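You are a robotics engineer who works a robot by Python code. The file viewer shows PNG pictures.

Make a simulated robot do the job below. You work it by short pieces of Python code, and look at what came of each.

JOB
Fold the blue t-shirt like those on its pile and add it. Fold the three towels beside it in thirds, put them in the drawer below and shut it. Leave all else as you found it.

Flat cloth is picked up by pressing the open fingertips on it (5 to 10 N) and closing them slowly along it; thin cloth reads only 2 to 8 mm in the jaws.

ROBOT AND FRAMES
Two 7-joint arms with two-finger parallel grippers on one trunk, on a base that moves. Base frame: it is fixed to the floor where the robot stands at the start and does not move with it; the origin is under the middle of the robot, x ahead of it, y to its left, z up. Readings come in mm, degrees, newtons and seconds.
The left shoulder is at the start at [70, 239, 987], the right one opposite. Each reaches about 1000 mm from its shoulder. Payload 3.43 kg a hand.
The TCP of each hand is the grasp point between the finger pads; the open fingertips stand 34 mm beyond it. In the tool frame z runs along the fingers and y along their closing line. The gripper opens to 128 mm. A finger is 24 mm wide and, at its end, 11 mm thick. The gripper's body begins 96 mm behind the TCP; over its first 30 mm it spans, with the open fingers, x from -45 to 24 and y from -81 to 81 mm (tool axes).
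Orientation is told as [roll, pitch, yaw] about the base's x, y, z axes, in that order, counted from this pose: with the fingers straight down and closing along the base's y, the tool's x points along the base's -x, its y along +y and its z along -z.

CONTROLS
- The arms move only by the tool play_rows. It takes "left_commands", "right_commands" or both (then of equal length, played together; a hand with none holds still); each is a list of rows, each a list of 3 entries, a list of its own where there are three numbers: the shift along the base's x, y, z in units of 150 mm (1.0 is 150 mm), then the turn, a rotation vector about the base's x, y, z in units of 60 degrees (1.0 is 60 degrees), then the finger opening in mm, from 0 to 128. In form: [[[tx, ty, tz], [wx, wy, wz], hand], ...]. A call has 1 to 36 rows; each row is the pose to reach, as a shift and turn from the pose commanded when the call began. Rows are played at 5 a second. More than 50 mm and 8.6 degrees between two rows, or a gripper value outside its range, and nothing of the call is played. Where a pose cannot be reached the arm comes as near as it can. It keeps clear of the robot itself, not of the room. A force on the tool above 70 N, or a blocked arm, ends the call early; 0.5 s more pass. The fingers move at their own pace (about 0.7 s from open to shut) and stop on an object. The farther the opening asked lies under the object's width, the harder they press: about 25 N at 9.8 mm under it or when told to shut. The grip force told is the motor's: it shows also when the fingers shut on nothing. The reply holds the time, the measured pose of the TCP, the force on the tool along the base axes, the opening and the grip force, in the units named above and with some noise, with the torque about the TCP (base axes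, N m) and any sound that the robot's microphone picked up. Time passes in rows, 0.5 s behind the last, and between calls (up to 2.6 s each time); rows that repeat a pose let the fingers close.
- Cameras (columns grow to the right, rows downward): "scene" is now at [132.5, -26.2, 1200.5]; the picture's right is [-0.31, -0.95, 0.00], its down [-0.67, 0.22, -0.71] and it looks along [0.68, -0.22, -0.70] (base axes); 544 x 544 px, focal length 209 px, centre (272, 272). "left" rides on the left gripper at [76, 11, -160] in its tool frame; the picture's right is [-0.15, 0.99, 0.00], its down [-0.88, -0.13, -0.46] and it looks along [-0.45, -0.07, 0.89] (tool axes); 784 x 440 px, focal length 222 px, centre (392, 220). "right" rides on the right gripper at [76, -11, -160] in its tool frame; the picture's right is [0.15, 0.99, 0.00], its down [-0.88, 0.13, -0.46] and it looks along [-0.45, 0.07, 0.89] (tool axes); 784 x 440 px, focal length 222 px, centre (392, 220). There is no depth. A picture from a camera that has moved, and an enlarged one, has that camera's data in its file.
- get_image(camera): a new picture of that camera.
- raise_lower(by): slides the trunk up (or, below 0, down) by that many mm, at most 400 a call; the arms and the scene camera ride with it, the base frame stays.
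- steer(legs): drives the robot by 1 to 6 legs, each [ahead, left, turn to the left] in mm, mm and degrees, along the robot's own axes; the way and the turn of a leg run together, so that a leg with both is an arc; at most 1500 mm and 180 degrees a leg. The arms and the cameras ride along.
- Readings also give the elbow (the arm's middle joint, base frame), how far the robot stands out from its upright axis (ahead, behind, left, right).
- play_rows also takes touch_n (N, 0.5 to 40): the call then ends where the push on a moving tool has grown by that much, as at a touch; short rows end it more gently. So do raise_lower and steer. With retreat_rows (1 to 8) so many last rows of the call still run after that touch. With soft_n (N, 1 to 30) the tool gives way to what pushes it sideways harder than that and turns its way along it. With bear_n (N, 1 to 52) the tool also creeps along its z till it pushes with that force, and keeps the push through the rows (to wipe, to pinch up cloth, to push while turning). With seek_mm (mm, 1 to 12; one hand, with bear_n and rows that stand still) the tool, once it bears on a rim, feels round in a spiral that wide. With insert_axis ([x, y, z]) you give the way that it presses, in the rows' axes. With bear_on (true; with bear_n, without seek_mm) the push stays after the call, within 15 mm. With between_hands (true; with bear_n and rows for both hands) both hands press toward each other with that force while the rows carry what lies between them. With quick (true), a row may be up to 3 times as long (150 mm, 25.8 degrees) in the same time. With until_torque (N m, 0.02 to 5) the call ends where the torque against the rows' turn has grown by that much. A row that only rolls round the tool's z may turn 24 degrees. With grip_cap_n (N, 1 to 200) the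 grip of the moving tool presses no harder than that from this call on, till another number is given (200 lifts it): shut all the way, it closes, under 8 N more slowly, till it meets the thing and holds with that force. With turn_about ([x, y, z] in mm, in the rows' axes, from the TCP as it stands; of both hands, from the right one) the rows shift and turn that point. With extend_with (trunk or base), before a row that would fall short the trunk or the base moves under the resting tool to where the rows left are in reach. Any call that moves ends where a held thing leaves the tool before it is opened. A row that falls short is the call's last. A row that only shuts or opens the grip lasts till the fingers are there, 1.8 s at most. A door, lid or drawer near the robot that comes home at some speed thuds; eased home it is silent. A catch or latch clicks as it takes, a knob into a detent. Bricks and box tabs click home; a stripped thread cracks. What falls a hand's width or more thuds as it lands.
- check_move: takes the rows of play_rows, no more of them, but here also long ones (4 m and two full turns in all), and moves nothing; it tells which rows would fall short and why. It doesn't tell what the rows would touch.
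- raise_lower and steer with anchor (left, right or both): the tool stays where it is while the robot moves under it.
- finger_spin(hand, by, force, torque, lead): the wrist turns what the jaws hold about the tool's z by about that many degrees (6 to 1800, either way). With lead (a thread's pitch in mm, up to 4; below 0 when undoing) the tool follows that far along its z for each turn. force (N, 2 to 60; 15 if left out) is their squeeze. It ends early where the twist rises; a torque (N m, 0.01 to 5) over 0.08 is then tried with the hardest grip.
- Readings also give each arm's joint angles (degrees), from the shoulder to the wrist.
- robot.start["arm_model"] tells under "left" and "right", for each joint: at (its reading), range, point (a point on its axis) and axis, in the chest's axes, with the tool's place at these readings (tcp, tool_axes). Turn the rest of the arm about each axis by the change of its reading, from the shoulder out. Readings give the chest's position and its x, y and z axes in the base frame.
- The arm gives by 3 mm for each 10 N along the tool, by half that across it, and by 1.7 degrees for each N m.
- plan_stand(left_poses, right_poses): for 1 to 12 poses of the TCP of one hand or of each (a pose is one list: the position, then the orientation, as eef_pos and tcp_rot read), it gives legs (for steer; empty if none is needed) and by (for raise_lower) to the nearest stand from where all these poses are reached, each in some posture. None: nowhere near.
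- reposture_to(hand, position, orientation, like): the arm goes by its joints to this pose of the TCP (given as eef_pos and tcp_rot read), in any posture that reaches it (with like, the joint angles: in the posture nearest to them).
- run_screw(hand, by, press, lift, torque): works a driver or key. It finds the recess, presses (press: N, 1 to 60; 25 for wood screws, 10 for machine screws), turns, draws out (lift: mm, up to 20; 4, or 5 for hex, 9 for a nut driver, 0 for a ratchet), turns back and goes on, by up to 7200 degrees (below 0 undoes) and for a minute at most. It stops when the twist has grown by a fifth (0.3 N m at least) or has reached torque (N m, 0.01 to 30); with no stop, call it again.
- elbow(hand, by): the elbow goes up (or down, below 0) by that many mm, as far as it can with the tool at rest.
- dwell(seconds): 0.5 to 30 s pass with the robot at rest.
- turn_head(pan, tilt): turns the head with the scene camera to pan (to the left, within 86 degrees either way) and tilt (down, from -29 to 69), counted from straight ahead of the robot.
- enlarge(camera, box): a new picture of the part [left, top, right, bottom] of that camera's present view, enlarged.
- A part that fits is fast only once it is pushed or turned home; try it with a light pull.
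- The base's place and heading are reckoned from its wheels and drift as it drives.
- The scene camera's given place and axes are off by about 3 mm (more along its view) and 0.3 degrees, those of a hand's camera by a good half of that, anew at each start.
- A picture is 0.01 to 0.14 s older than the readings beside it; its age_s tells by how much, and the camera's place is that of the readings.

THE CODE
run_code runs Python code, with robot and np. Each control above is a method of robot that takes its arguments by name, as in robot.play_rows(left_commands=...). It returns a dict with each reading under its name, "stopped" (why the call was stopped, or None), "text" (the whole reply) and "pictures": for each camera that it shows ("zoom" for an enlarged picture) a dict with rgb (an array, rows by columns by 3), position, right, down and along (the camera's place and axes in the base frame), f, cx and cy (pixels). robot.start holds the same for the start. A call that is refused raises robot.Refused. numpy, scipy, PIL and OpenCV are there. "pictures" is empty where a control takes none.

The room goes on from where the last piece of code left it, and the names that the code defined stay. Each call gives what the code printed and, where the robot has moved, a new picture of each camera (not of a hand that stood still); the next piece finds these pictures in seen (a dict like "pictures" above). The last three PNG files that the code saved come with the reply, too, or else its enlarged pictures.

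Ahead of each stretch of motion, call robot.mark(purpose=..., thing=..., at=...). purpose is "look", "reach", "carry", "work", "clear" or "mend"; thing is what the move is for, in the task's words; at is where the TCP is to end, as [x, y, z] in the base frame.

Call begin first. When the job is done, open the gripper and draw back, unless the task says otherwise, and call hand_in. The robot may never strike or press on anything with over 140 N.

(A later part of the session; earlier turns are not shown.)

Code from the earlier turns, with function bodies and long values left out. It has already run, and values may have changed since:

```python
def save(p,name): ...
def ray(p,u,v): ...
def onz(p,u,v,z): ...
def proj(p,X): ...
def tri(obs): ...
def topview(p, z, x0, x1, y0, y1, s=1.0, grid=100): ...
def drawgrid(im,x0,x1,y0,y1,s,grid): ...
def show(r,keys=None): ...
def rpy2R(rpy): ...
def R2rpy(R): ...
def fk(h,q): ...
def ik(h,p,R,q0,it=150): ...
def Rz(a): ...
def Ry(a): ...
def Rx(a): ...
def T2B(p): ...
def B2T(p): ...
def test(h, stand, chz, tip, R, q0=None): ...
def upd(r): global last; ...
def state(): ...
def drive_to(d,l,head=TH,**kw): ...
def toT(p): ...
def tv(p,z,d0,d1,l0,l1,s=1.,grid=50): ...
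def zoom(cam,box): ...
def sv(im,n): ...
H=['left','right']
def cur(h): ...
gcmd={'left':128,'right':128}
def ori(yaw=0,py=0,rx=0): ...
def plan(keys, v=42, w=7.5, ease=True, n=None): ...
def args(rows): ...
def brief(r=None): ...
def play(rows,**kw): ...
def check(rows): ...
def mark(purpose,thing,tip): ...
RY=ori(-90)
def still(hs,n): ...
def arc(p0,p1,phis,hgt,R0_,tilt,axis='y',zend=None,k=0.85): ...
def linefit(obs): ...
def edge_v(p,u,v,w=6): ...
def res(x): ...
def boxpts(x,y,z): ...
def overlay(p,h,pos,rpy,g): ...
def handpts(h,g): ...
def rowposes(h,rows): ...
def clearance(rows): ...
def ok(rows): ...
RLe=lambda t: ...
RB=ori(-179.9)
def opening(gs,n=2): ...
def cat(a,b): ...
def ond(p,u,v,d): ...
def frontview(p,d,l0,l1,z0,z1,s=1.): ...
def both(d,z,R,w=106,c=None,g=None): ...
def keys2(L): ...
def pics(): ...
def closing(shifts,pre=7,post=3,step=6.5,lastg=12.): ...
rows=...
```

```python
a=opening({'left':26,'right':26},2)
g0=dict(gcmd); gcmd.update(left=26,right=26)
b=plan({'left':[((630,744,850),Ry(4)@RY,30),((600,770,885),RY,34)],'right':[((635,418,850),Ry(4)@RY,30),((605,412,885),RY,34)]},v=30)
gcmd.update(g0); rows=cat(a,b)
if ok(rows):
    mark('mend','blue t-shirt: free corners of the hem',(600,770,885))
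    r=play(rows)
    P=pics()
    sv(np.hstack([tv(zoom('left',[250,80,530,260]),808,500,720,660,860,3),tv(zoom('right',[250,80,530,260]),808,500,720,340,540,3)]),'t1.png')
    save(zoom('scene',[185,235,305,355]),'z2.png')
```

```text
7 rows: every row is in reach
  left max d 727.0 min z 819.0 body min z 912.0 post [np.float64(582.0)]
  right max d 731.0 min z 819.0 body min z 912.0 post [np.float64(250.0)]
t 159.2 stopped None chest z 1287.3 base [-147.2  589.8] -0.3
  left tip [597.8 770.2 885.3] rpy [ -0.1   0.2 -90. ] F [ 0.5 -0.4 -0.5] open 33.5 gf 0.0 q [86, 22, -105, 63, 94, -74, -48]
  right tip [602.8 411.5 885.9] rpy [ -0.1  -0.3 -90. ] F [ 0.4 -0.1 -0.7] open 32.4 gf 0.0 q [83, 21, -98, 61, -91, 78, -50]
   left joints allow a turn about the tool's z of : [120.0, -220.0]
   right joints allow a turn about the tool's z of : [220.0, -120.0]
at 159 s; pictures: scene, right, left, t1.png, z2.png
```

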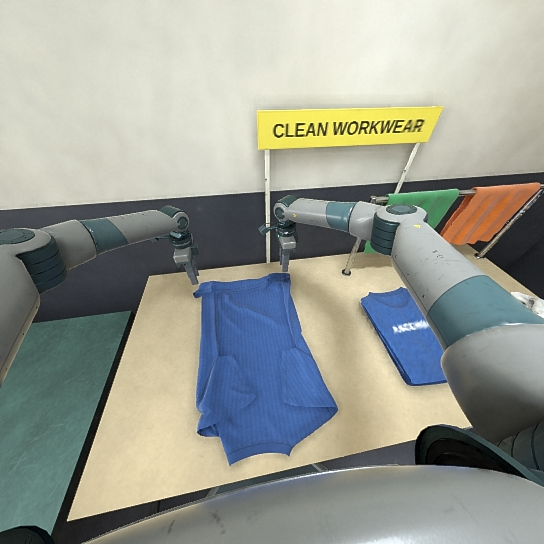

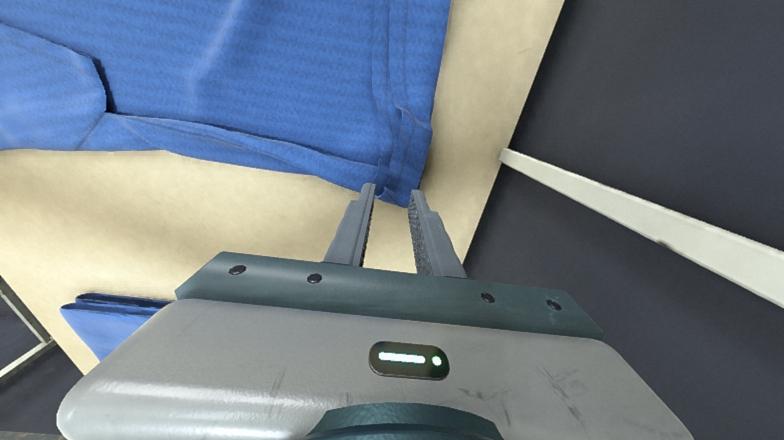

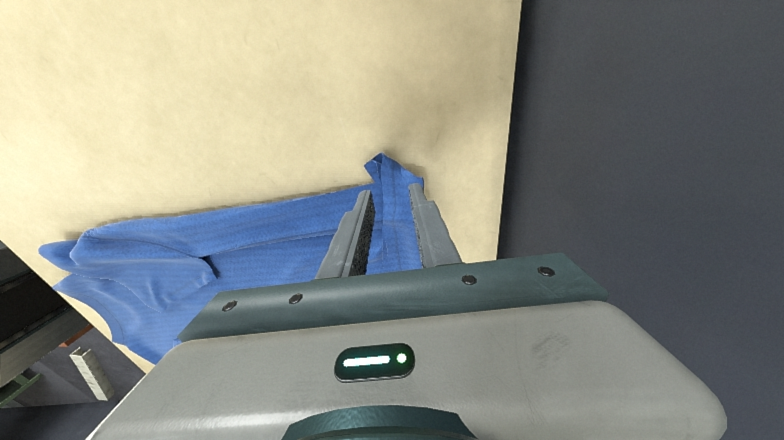

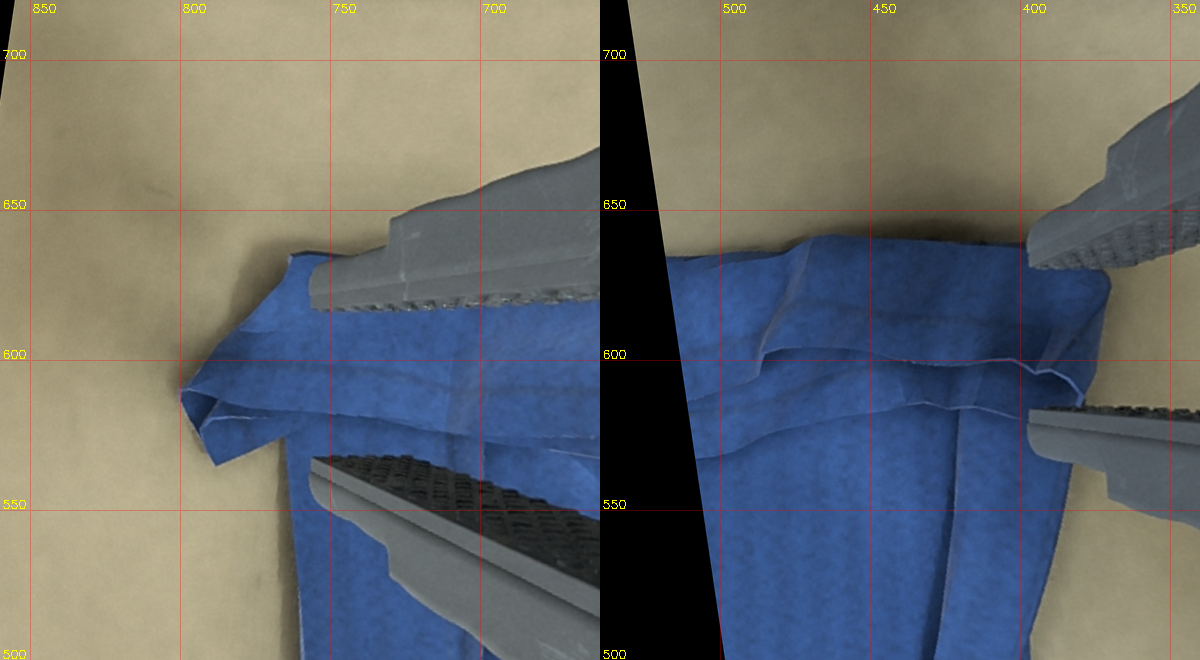

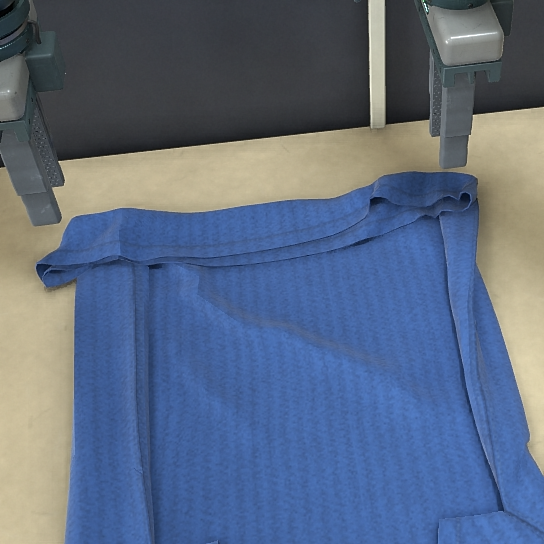

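```python
rows=plan({'left':[((592,782,850),RY,54),((591,785,812),RY,56)],'right':[((610,405,860),ori(-150),36),((611,402,822),RB,38)]},v=30,w=8)
if ok(rows):
    r=play(rows)
    r=play(closing({'left':(0,0,0),'right':(0,0,0)},pre=9),bear_n=6)
    save(zoom('left',[300,130,480,260]),'z1.png'); save(zoom('right',[300,130,480,260]),'z2.png')
```

```text
13 rows: every row is in reach
  left max d 679.0 min z 812.0 body min z 906.0 post [np.float64(609.0)]
  right max d 709.0 min z 822.0 body min z 916.0 post [np.float64(198.0)]
t 162.3 stopped None chest z 1287.5 base [-147.2  589.8] -0.3
  left tip [590.7 785.  812. ] rpy [  0.3  -0.1 -90. ] F [0.4 0.2 0.2] open 56.6 gf 0.1 q [80, 22, -106, 61, 91, -68, -50]
  right tip [611.7 402.5 822.1] rpy [   0.2   -0.1 -179.9] F [-0.1 -0.2  0.1] open 38.2 gf 0.1 q [78, 19, -99, 53, -92, 73, 35]
   left joints allow a turn about the tool's z of : [120.0, -220.0]
   right joints allow a turn about the tool's z of : [130.0, -200.0]
t 172.6 stopped None chest z 1287.6 base [-147.2  589.8] -0.3
  left tip [591.2 784.6 800.9] rpy [  0.3  -0.5 -90. ] F [0.9 0.  6.2] open 4.7 gf 25.4 q [79, 21, -105, 59, 91, -68, -51]
  right tip [611.6 403.4 805.2] rpy [  0.1   0.3 179.9] F [ 0.4 -0.2  5.6] open 4.3 gf 24.7 q [76, 18, -99, 51, -92, 71, 34]
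   left_mean force : [0.63, -0.01, 5.38]
   right_mean force : [-0.56, 0.29, 4.92]
   left joints allow a turn about the tool's z of : [120.0, -220.0]
   right joints allow a turn about the tool's z of : [140.0, -200.0]
at 173 s; pictures: scene, right, left, z1.png, z2.png
```

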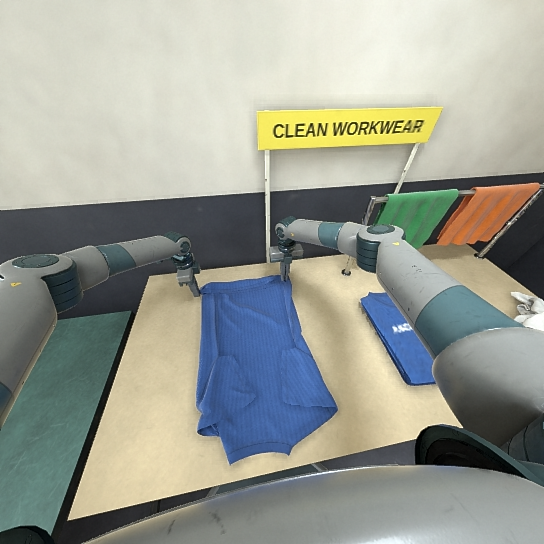

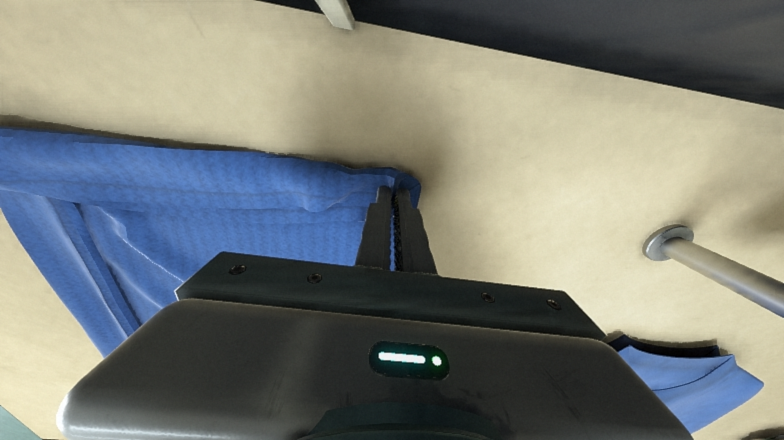

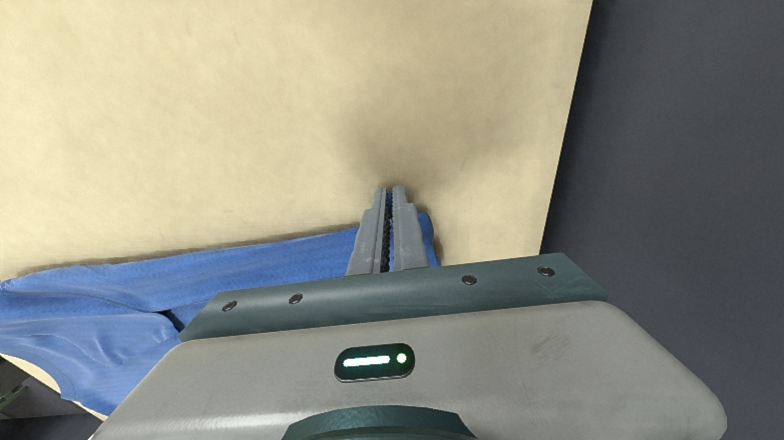

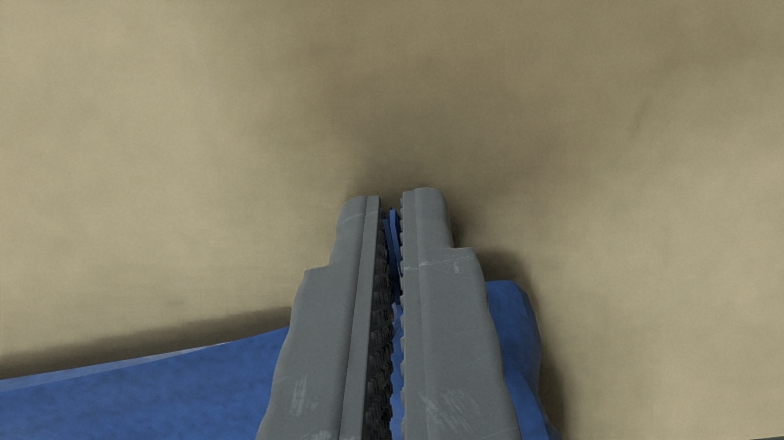

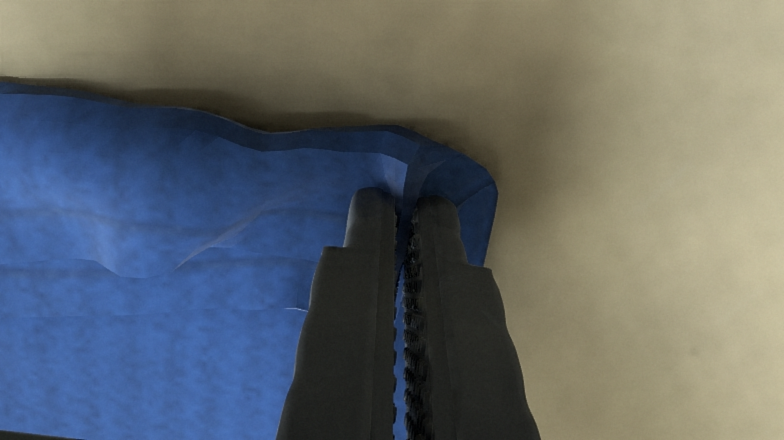

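```python
ZT=800.5
rows=plan({'left':[((600,795,845),RY),((655,826,915),Ry(-12)@RY)],'right':[((616,395,845),RB),((660,372,915),Ry(-12)@RB)]},v=24)
if ok(rows):
    mark('mend','blue t-shirt: spread the hem',(700,830,820))
    r=play(rows)
    save(zoom('scene',[150,215,330,395]),'z2.png')
```

```text
8 rows: every row is in reach
  left max d 707.0 min z 812.0 body min z 906.0 post [np.float64(626.0)]
  right max d 719.0 min z 815.0 body min z 909.0 post [np.float64(178.0)]
t 174.8 stopped None chest z 1287.2 base [-147.2  589.8] -0.3
  left tip [655.  824.3 912.8] rpy [ 11.6   0.2 -90.2] F [ 0.3 -5.  -0.8] open 4.7 gf 24.7 q [87, 27, -103, 65, 86, -67, -50]
  right tip [659.9 373.1 912.6] rpy [  -0.5   11.6 -179.6] F [-1.1  5.  -0.9] open 4.3 gf 25.2 q [85, 26, -98, 63, -97, 69, 39]
   left joints allow a turn about the tool's z of : [120.0, -220.0]
   right joints allow a turn about the tool's z of : [130.0, -210.0]
at 175 s; pictures: scene, right, left, z2.png
```

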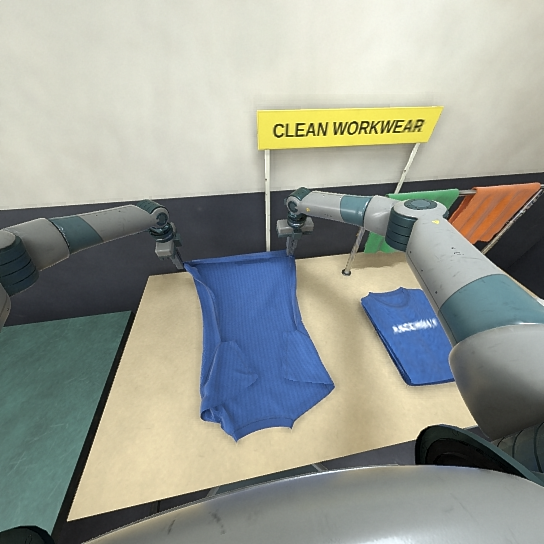

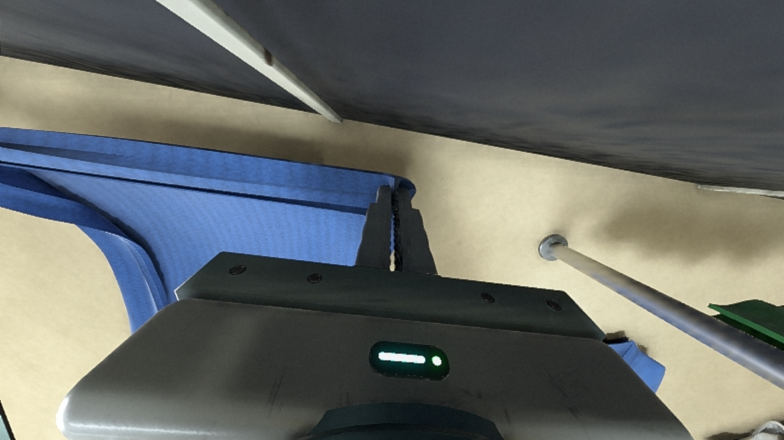

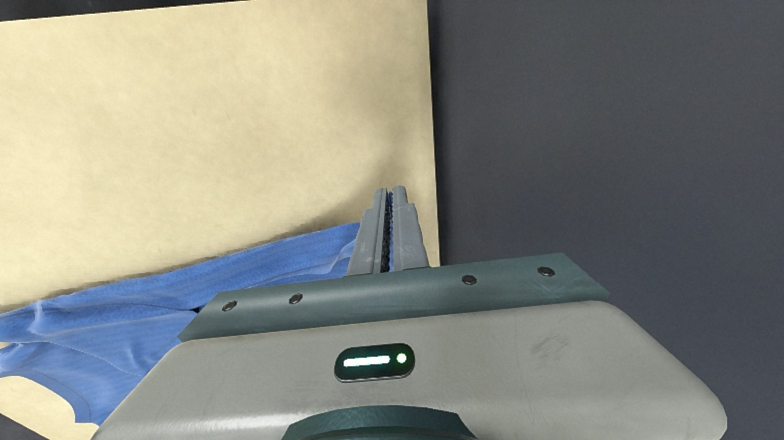

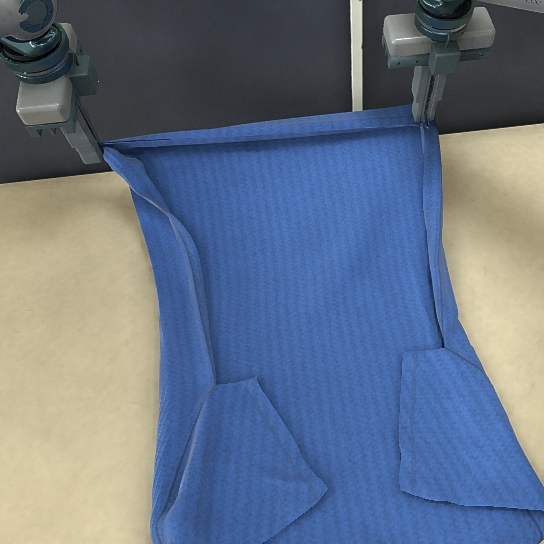

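```python
rows=plan({'left':[((685,821,870),Ry(-19)@RY),((700,820,824),Ry(-24)@RY)],'right':[((690,376,870),Ry(-19)@RB),((703,377,820),Ry(-24)@RB)]},v=24)
for h in H:
    l=rows[h][-1]; rows[h]+= [[l[0],l[1],26.]]*2
if ok(rows):
    r=play(rows)
    Z=zoom('scene',[90,240,400,544]); sv(tv(Z,806,-60,760,300,880,1.1),'t1.png')
```

```text
8 rows: every row is in reach
  left max d 722.0 min z 814.0 body min z 898.0 post [np.float64(658.0)]
  right max d 724.0 min z 815.0 body min z 900.0 post [np.float64(178.0)]
t 177.4 stopped None chest z 1287.8 base [-147.2  589.8] -0.3
  left tip [699.5 821.8 823.5] rpy [ 24.4   0.1 -89.9] F [ 0.4 -0.3  0. ] open 26.5 gf 0.0 q [79, 25, -106, 60, 72, -49, -43]
  right tip [702.8 375.2 818.6] rpy [  0.7  24.1 179.6] F [-0.8  0.5  0.4] open 26.5 gf 0.1 q [76, 22, -101, 58, -112, 52, 47]
   left_mean force : [0.36, -0.2, -0.01]
   right_mean force : [-0.82, 0.33, 0.45]
   left joints allow a turn about the tool's z of : [130.0, -230.0]
   right joints allow a turn about the tool's z of : [130.0, -220.0]
at 177 s; pictures: scene, right, left, t1.png
```

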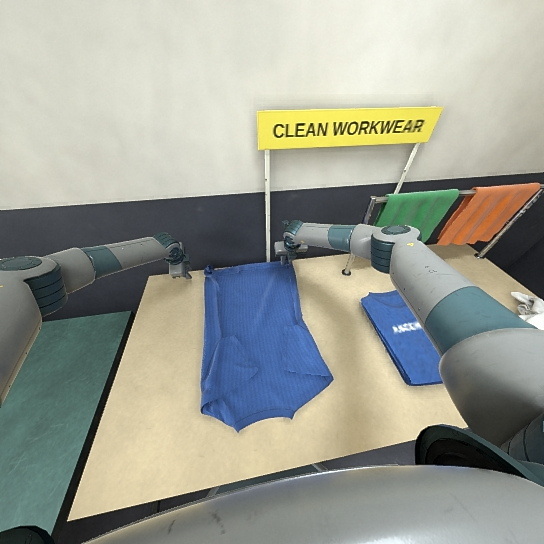

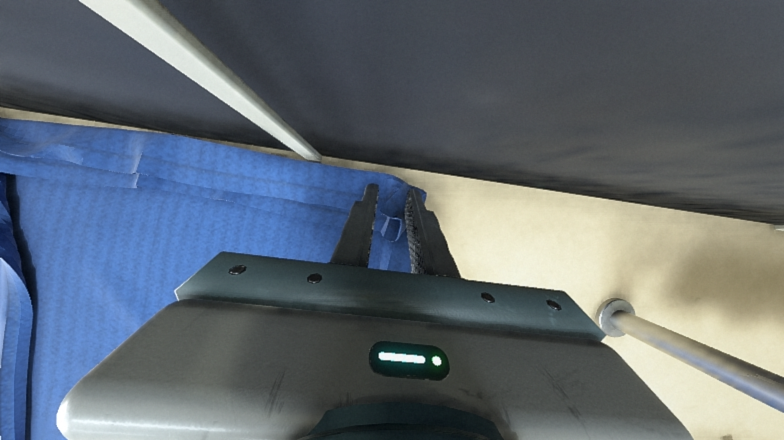

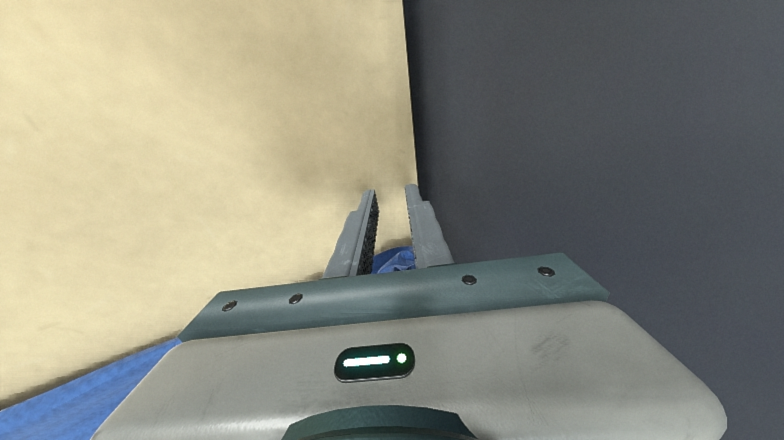

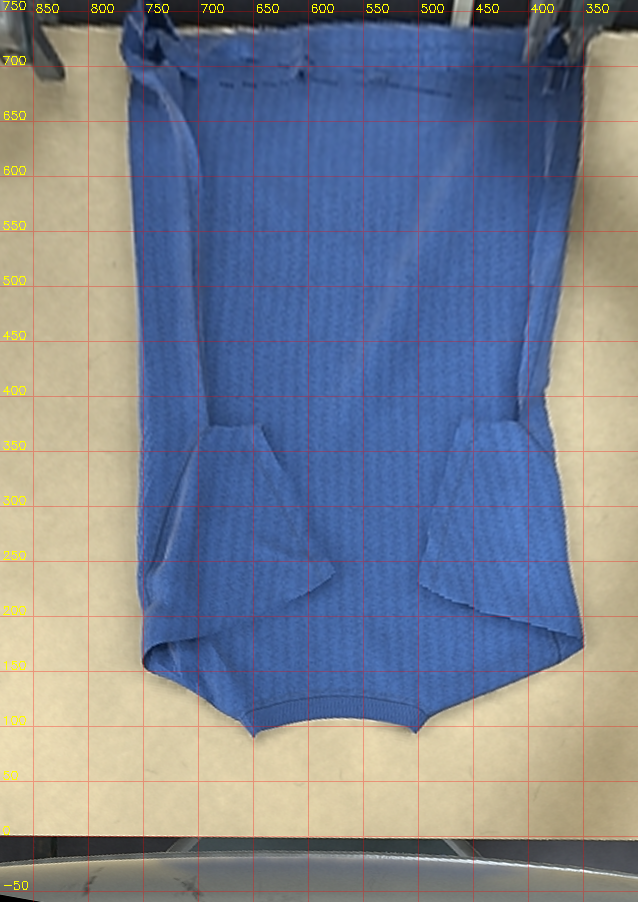

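```python
save(zoom('scene',[185,360,265,440]),'z1.png'); save(zoom('scene',[190,235,310,355]),'z2.png'); save(zoom('scene',[255,315,355,415]),'z3.png')
```

```text
at 177 s; pictures: z1.png, z2.png, z3.png
```

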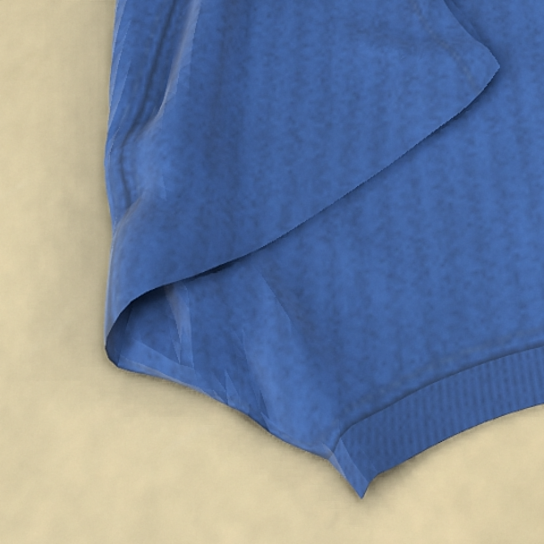

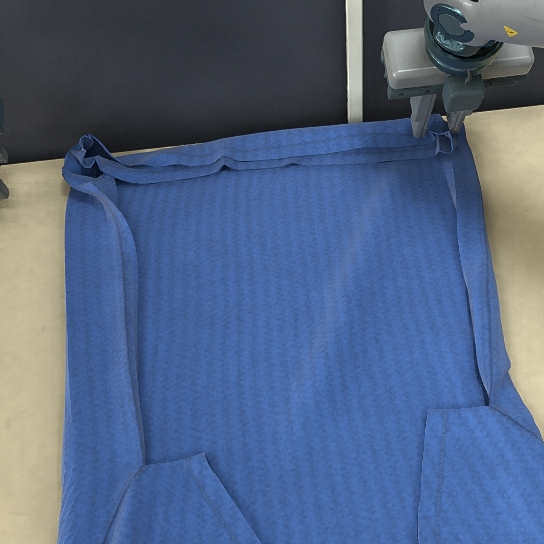

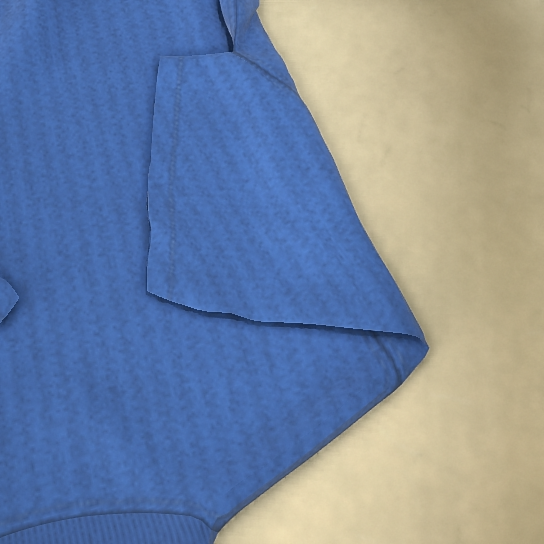

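```python
rows=plan({'left':[((692,822,850),Ry(-22)@RY,26),((600,800,895),Ry(-14)@RY,24),((350,740,890),RY,22),((230,712,865),RY,20)],
           'right':[((696,377,850),Ry(-22)@RB,28),((600,385,895),Ry(-14)@ori(-165),24),((350,425,890),ori(-115),22),((235,445,865),RY,20)]},v=42)
if ok(rows):
    mark('mend','blue t-shirt: shoulders, to slide it off the wall',(160,712,810))
    r=play(rows)
    r=drive_to(-220,580); brief()
    P=pics()
    sv(np.hstack([tv(P['left'],806,50,400,550,800,2),tv(P['right'],806,50,400,320,570,2)]),'t1.png')
```

```text
16 rows: every row is in reach
  left max d 720.0 min z 832.0 body min z 916.0 post [np.float64(606.0)]
  right max d 721.0 min z 835.0 body min z 921.0 post [np.float64(182.0)]
t 181.8 stopped None chest z 1287.6 base [-147.2  589.8] -0.3
  left tip [229.6 711.7 865.2] rpy [ -0.4  -0.2 -89.9] F [ 0.5 -0.4 -0.2] open 20.7 gf 0.1 q [83, 32, -112, 135, 67, -76, 17]
  right tip [234.5 444.4 866.2] rpy [ -0.2   0.4 -89.7] F [-0.1  0.  -0.6] open 20.3 gf 0.0 q [84, 36, -113, 136, -114, 75, 13]
   left joints allow a turn about the tool's z of : [210.0, -170.0]
   right joints allow a turn about the tool's z of : [180.0, -200.0]
t 183.8 stopped None chest z 1287.6 base [-224.2  580.6] 0.4
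  left tip [157.  703.5 864.8] rpy [ -0.2   0.2 -89.5] F [-0.2 -0.2 -0.4] open 20.7 gf 0.0 q [82, 32, -112, 135, 66, -77, 18]
  right tip [163.1 436.6 866.1] rpy [ -0.3  -0.  -89.4] F [ 0.3 -0.2 -0.3] open 20.3 gf 0.2 q [84, 36, -113, 136, -114, 75, 14]
at 184 s; pictures: scene, right, left, t1.png
```

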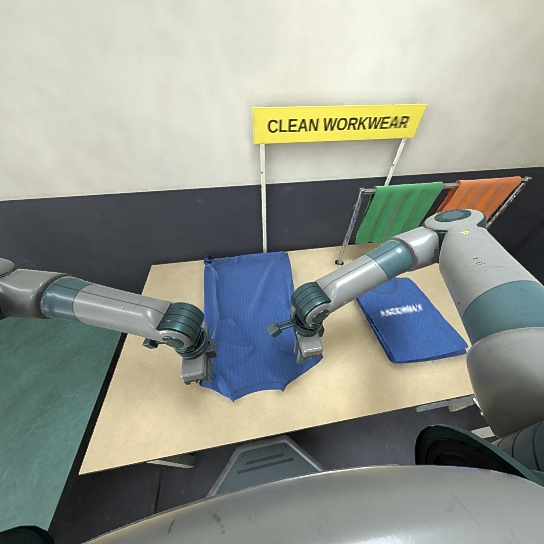

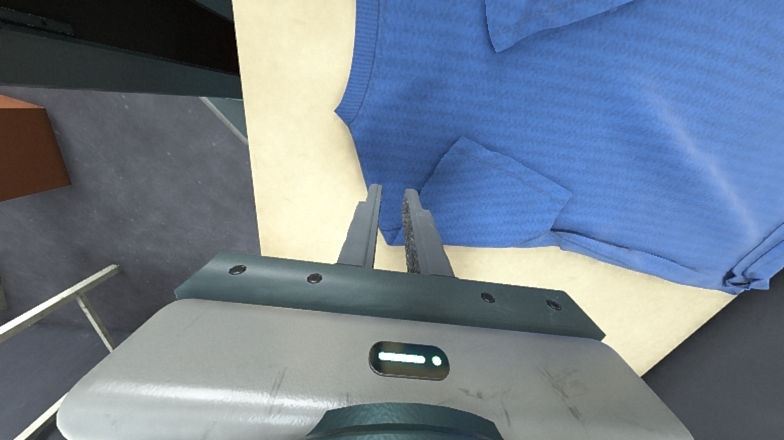

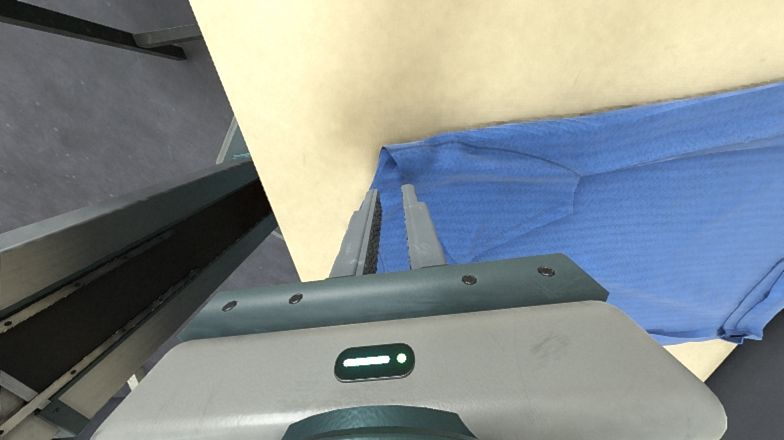

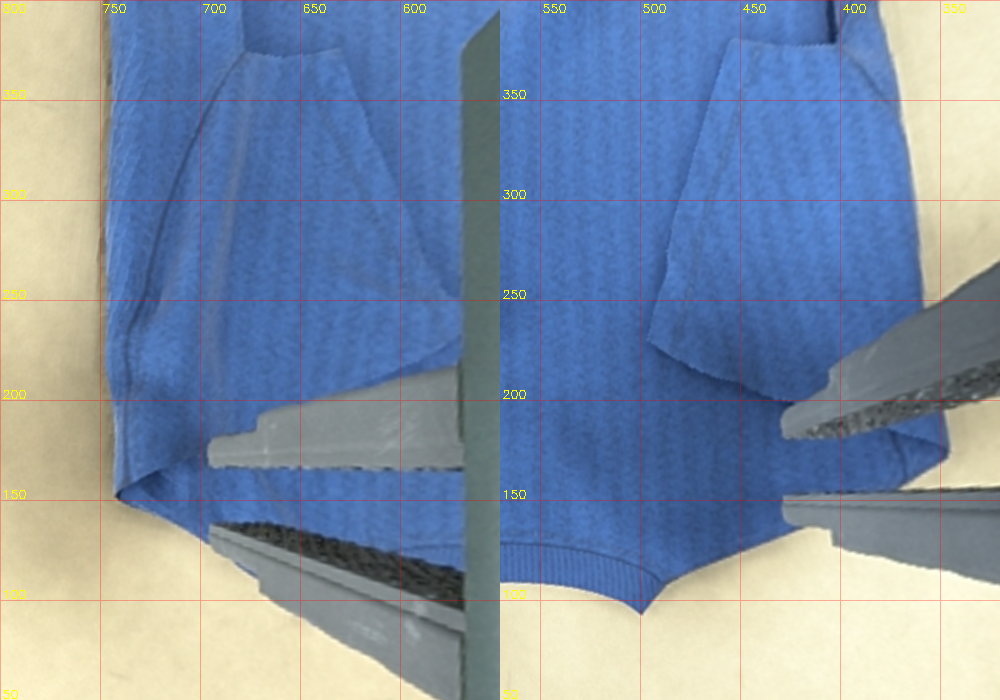

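```python
gcmd.update(left=14,right=14)
rows=plan({'left':[((148,699,812),Ry(6)@RY,14)],'right':[((163,432,812),Ry(6)@RY,14)]},v=25)
if ok(rows):
    r=play(rows)
    pl,pr=cur('left')[0],cur('right')[0]
    rows=cat(still(H,5),plan({'left':[(pl+[-50,18,0],),(pl+[-98,22,0],)],'right':[(pr+[-50,0,0],),(pr+[-98,0,0],)]},v=13))
    if ok(rows):
        mark('mend','blue t-shirt: slide it off the wall',(50,720,805))
        r=play(rows,bear_n=4)
        Z=zoom('scene',[100,220,380,500]); sv(tv(Z,806,-60,760,300,880,1.1),'t1.png')
```

```text
4 rows: every row is in reach
  left max d 248.0 min z 810.0 body min z 903.0 post [np.float64(649.0)]
  right max d 263.0 min z 810.0 body min z 903.0 post [np.float64(440.0)]
t 185.2 stopped None chest z 1287.6 base [-224.3  580.6] 0.4
  left tip [147.8 698.8 811.4] rpy [ -5.8   0.  -90. ] F [-0.1 -0.2  0. ] open 13.7 gf 0.0 q [77, 31, -114, 128, 67, -73, 12]
  right tip [162.5 431.6 811.8] rpy [ -6.    0.1 -89.9] F [-0.3 -0.1 -0.2] open 14.4 gf 0.1 q [78, 36, -115, 128, -112, 71, 6]
   left joints allow a turn about the tool's z of : [200.0, -170.0]
   right joints allow a turn about the tool's z of : [190.0, -190.0]
15 rows: every row is in reach
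  left max d 247.0 min z 810.0 body min z 902.0 post [np.float64(649.0)]
  right max d 262.0 min z 810.0 body min z 903.0 post [np.float64(440.0)]
t 188.9 stopped None chest z 1287.7 base [-224.2  580.6] 0.4
  left tip [ 49.7 721.  804.1] rpy [ -5.5  -0.1 -90. ] F [ 1.9 -1.2  4.5] open 13.7 gf 0.2 q [70, 33, -118, 141, 54, -79, 25]
  right tip [ 64.8 432.2 803.9] rpy [ -5.6   0.2 -89.9] F [2.2 0.3 4.4] open 13.7 gf 0.4 q [71, 35, -117, 140, -125, 78, 22]
   left joints allow a turn about the tool's z of : [220.0, -170.0]
   right joints allow a turn about the tool's z of : [180.0, -210.0]
at 189 s; pictures: scene, right, left, t1.png
```

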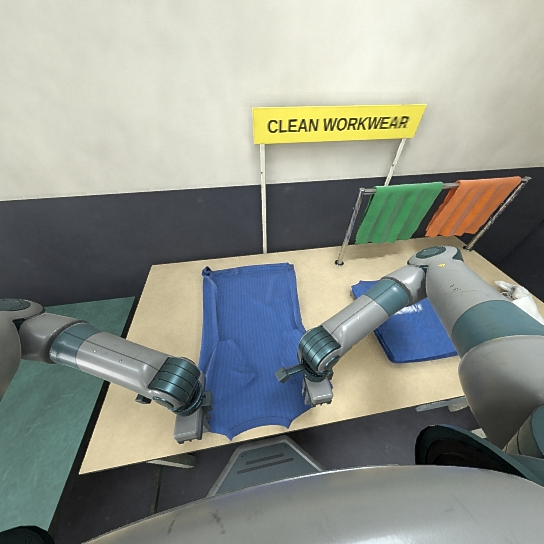

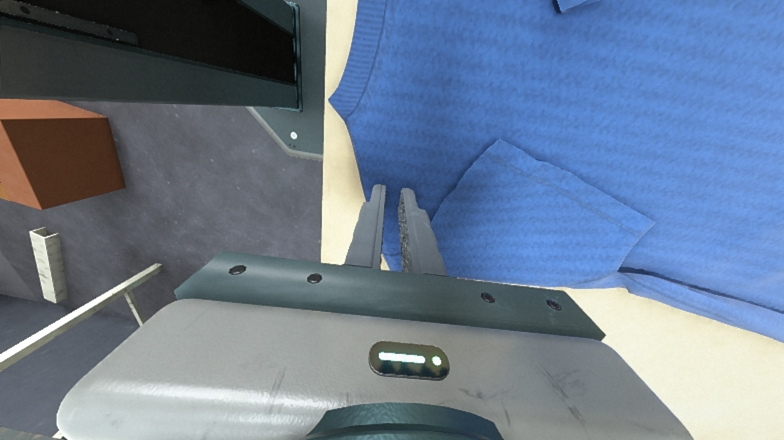

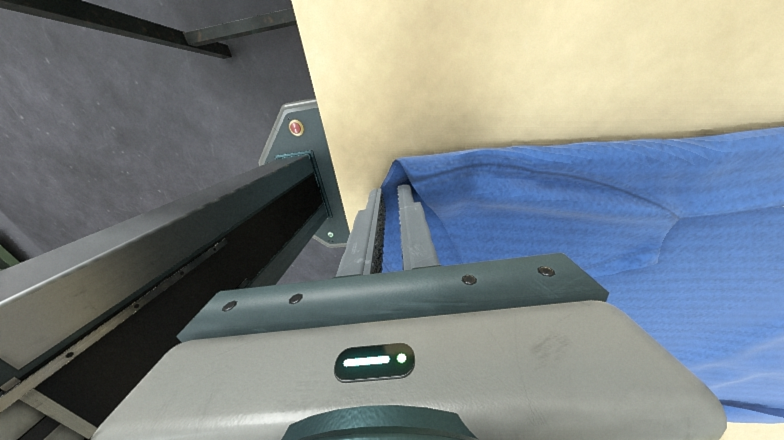

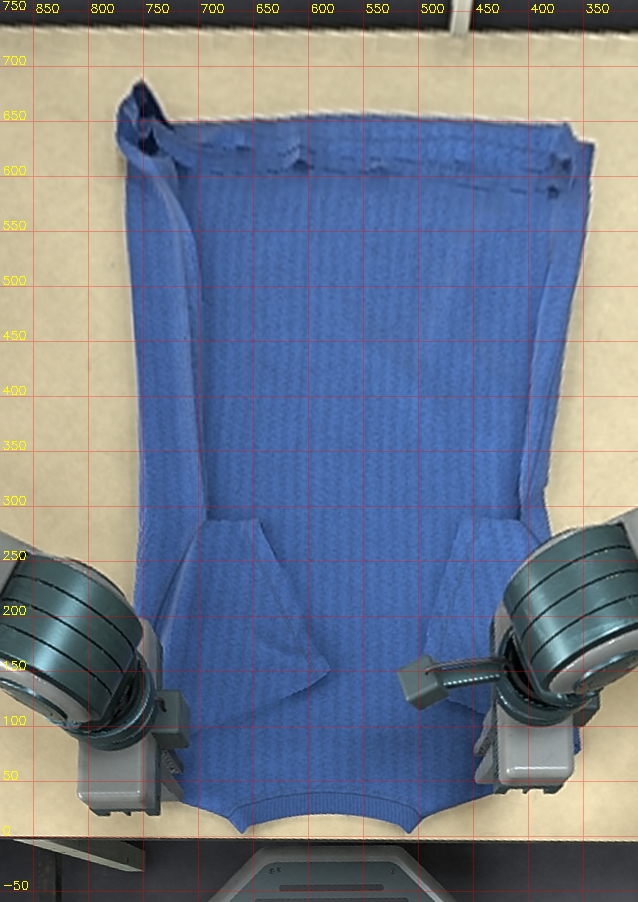

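```python
rows=plan({'left':[((54,721,835),Ry(5)@RY,18),((120,660,860),RY,30),((165,622,845),RY,34)],
           'right':[((70,432,835),Ry(5)@RY,18),((350,410,885),Ry(-5)@ori(-135),28),((610,375,875),Ry(-20)@RB,34)]},v=42)
if ok(rows):
    mark('work','fold the sides of the blue t-shirt: left sleeve, right hem corner',(165,622,810))
    r=play(rows)
    P=pics()
    sv(np.hstack([tv(P['left'],806,50,350,520,800,2),tv(zoom('right',[260,80,540,280]),806,470,770,280,560,2)]),'t1.png')
    save(zoom('right',[330,130,470,250]),'z1.png')
    save(zoom('scene',[190,245,240,295]),'z2.png')
```

```text
16 rows: every row is in reach
  left max d 246.0 min z 824.0 body min z 917.0 post [np.float64(588.0)]
  right max d 641.0 min z 823.0 body min z 916.0 post [np.float64(181.0)]
t 193.7 stopped None chest z 1288.4 base [-224.3  580.6] 0.4
  left tip [164.3 621.9 843.6] rpy [ -0.5   0.1 -90. ] F [-0.2  0.2 -0.1] open 33.5 gf 0.1 q [78, 20, -109, 126, 67, -79, 20]
  right tip [609.3 375.4 873.6] rpy [ -0.5  19.7 179.9] F [-1.2  0.3  0.2] open 33.9 gf 0.0 q [78, 26, -94, 65, -110, 62, 45]
   left joints allow a turn about the tool's z of : [210.0, -170.0]
   right joints allow a turn about the tool's z of : [130.0, -220.0]
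at 194 s; pictures: scene, right, left, t1.png, z1.png, z2.png
```

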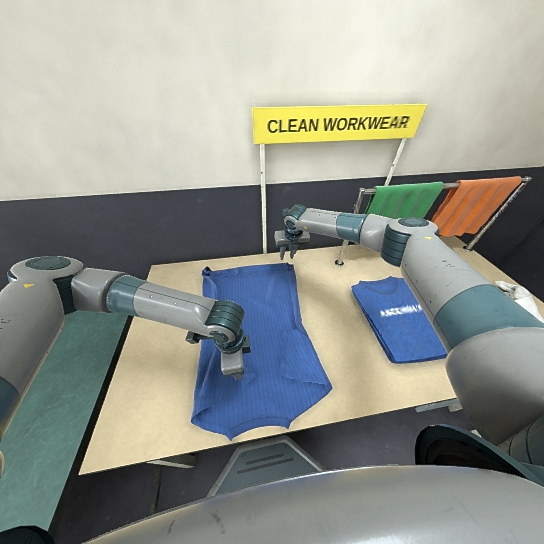

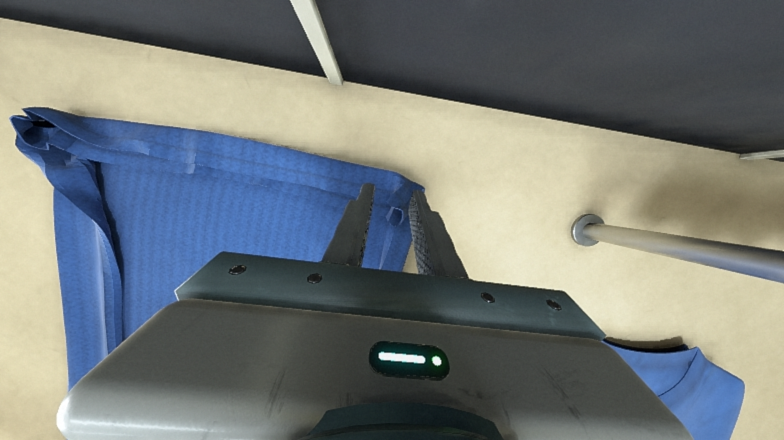

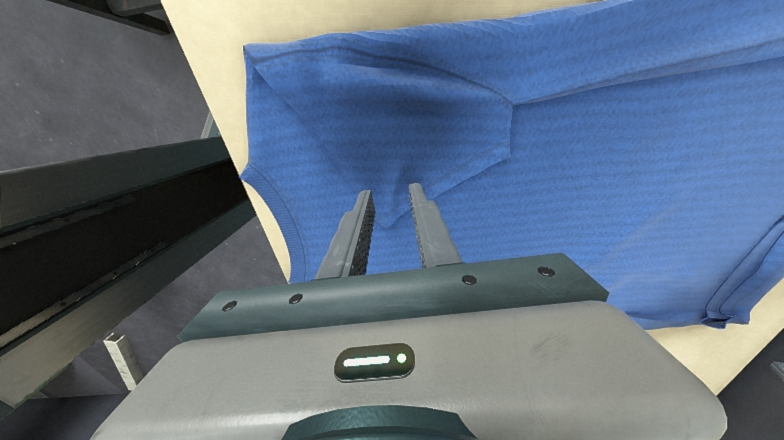

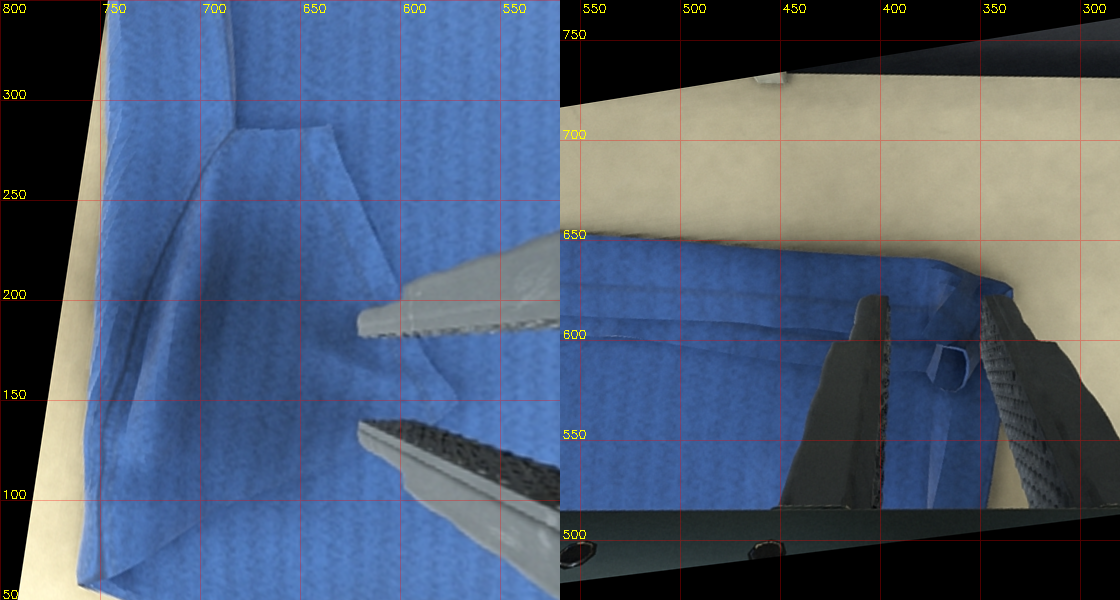

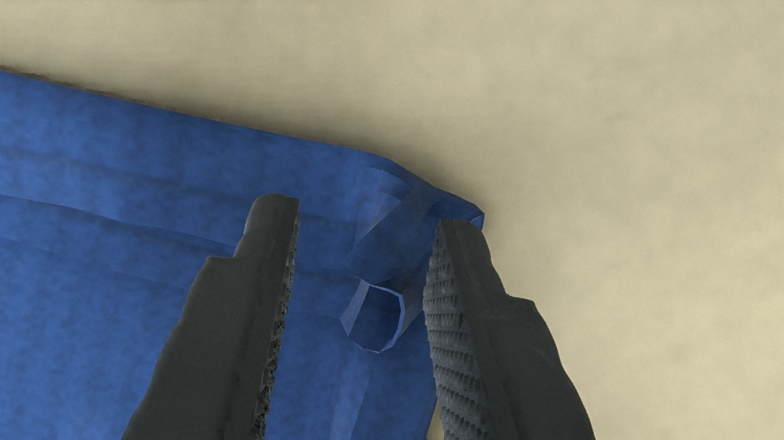

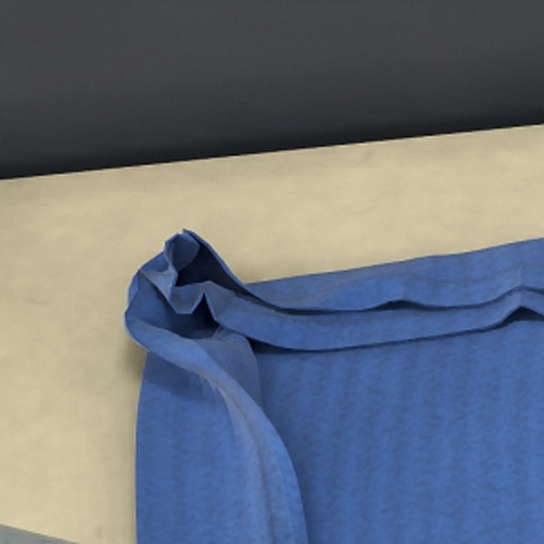

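```python
rows=plan({'left':[((190,640,880),RY,36),((400,710,905),Ry(-8)@ori(-140),44),((585,748,890),Ry(-20)@RB,56)],
           'right':[(None,),(None,),((545,368,868),Ry(-20)@RB,44)]},v=42)
if ok(rows):
    mark('mend','blue t-shirt: true corners of the hem',(640,748,830))
    r=play(rows)
    r=drive_to(-172,575); brief()
    P=pics()
    ZL=zoom('left',[310,110,480,250]); ZR=zoom('right',[310,110,480,250]); ZS=zoom('scene',[175,245,235,305])
    save(ZL,'z1.png');save(ZR,'z2.png');save(ZS,'z3.png')
```

```text
16 rows: every row is in reach
  left max d 616.0 min z 862.0 body min z 956.0 post [np.float64(546.0)]
  right max d 641.0 min z 864.0 body min z 952.0 post [np.float64(180.0)]
t 197.5 stopped None chest z 1290.7 base [-224.3  580.6] 0.4
  left tip [584.5 747.7 889.4] rpy [   0.1   19.8 -179.9] F [-0.1 -0.4 -0.1] open 56.9 gf 0.1 q [88, 23, -110, 72, 77, -57, -124]
  right tip [545.1 368.2 868. ] rpy [   0.2   20.2 -179.8] F [0.1 0.3 0.2] open 43.7 gf 0.1 q [78, 33, -97, 83, -116, 64, 57]
   left joints allow a turn about the tool's z of : [40.0, -360.0]
   right joints allow a turn about the tool's z of : [150.0, -230.0]
t 199.3 stopped None chest z 1290.8 base [-170.3  576.9] -0.1
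  left tip [638.3 735.8 891.1] rpy [  0.1  19.9 179.7] F [ 0.5 -0.4 -0.4] open 56.9 gf 0.1 q [88, 23, -110, 72, 77, -57, -124]
  right tip [595.3 356.  869.2] rpy [  0.2  20.3 179.8] F [-0.4 -0.1  0. ] open 43.7 gf 0.1 q [78, 33, -97, 83, -116, 64, 57]
at 199 s; pictures: scene, right, left, z1.png, z2.png, z3.png
```

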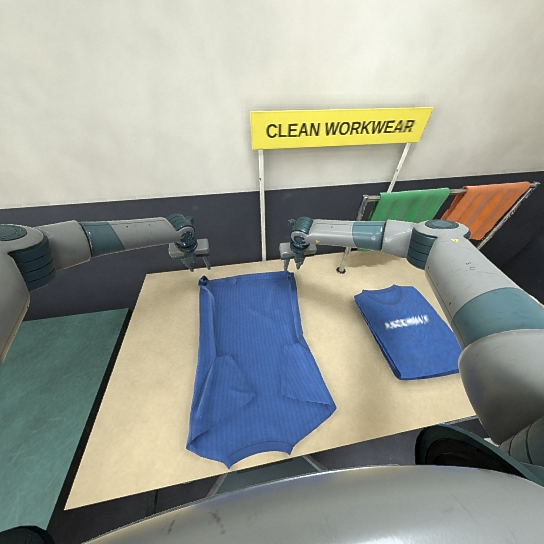

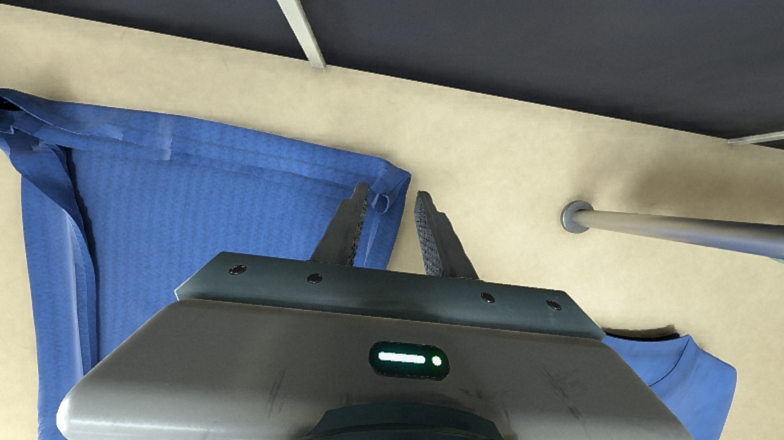

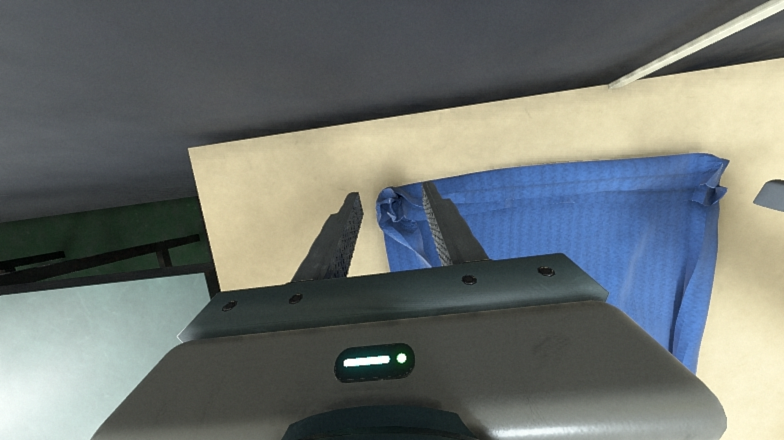

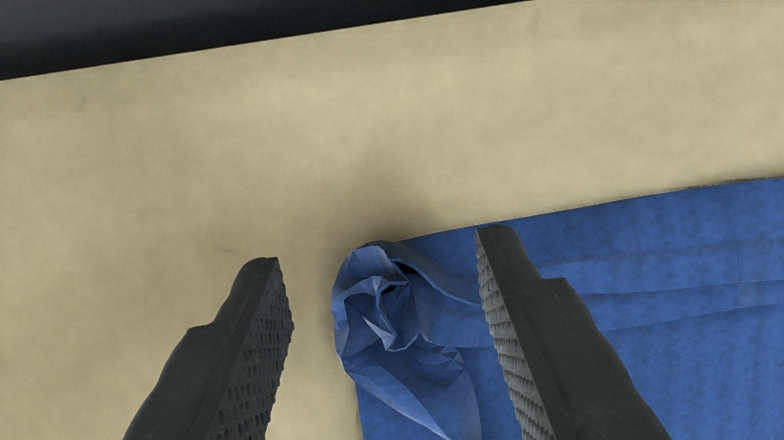

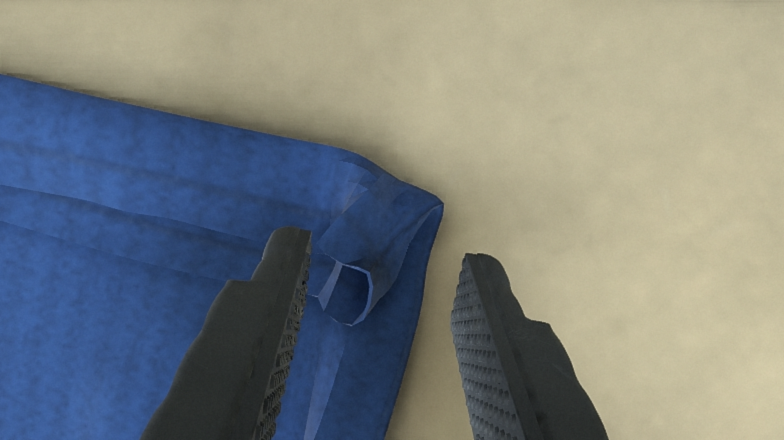

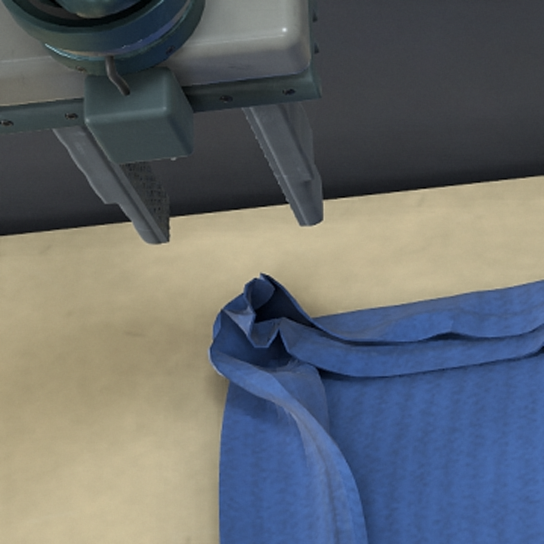

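```python
print(tri([(toT(ZL),378,277),(toT(ZS),255,279)]),tri([(toT(ZL),393,350),(toT(ZS),258,347)]),tri([(toT(ZL),347,298),(toT(ZS),222,312)]),tri([(toT(ZL),415,333),(toT(ZS),282,319)]))
Z4=zoom('left',[670,140,760,230]); save(Z4,'z1.png')
for z in (810,820,830): print(z,onz(toT(ZR),352,292,z),onz(toT(ZR),366,272,z),onz(toT(ZL),385,305,z+10),onz(toT(P['left']),724,190,z))
```

```text
(array([637.3, 741.3, 849. ]), [np.float64(1.6353134010907833), np.float64(1.6353134010908952)]) (array([608.2, 741.4, 832.7]), [np.float64(2.4172592982514898), np.float64(2.417259298251302)]) (array([630.5, 757. , 836.5]), [np.float64(3.800671910722769), np.float64(3.8006719107228424)]) (array([615. , 730.2, 842.3]), [np.float64(0.7051013440777003), np.float64(0.7051013440776882)])
810 [587.7 363.7 810. ] [595.9 359.4 810. ] [625.5 740.3 820. ] [589.  341.3 810. ]
820 [588.2 363.9 820. ] [596.1 359.7 820. ] [626.2 739.7 830. ] [590.9 354.6 820. ]
830 [588.6 364.  830. ] [596.2 360.  830. ] [626.8 739.2 840. ] [592.8 367.8 830. ]
at 199 s; pictures: z1.png
```

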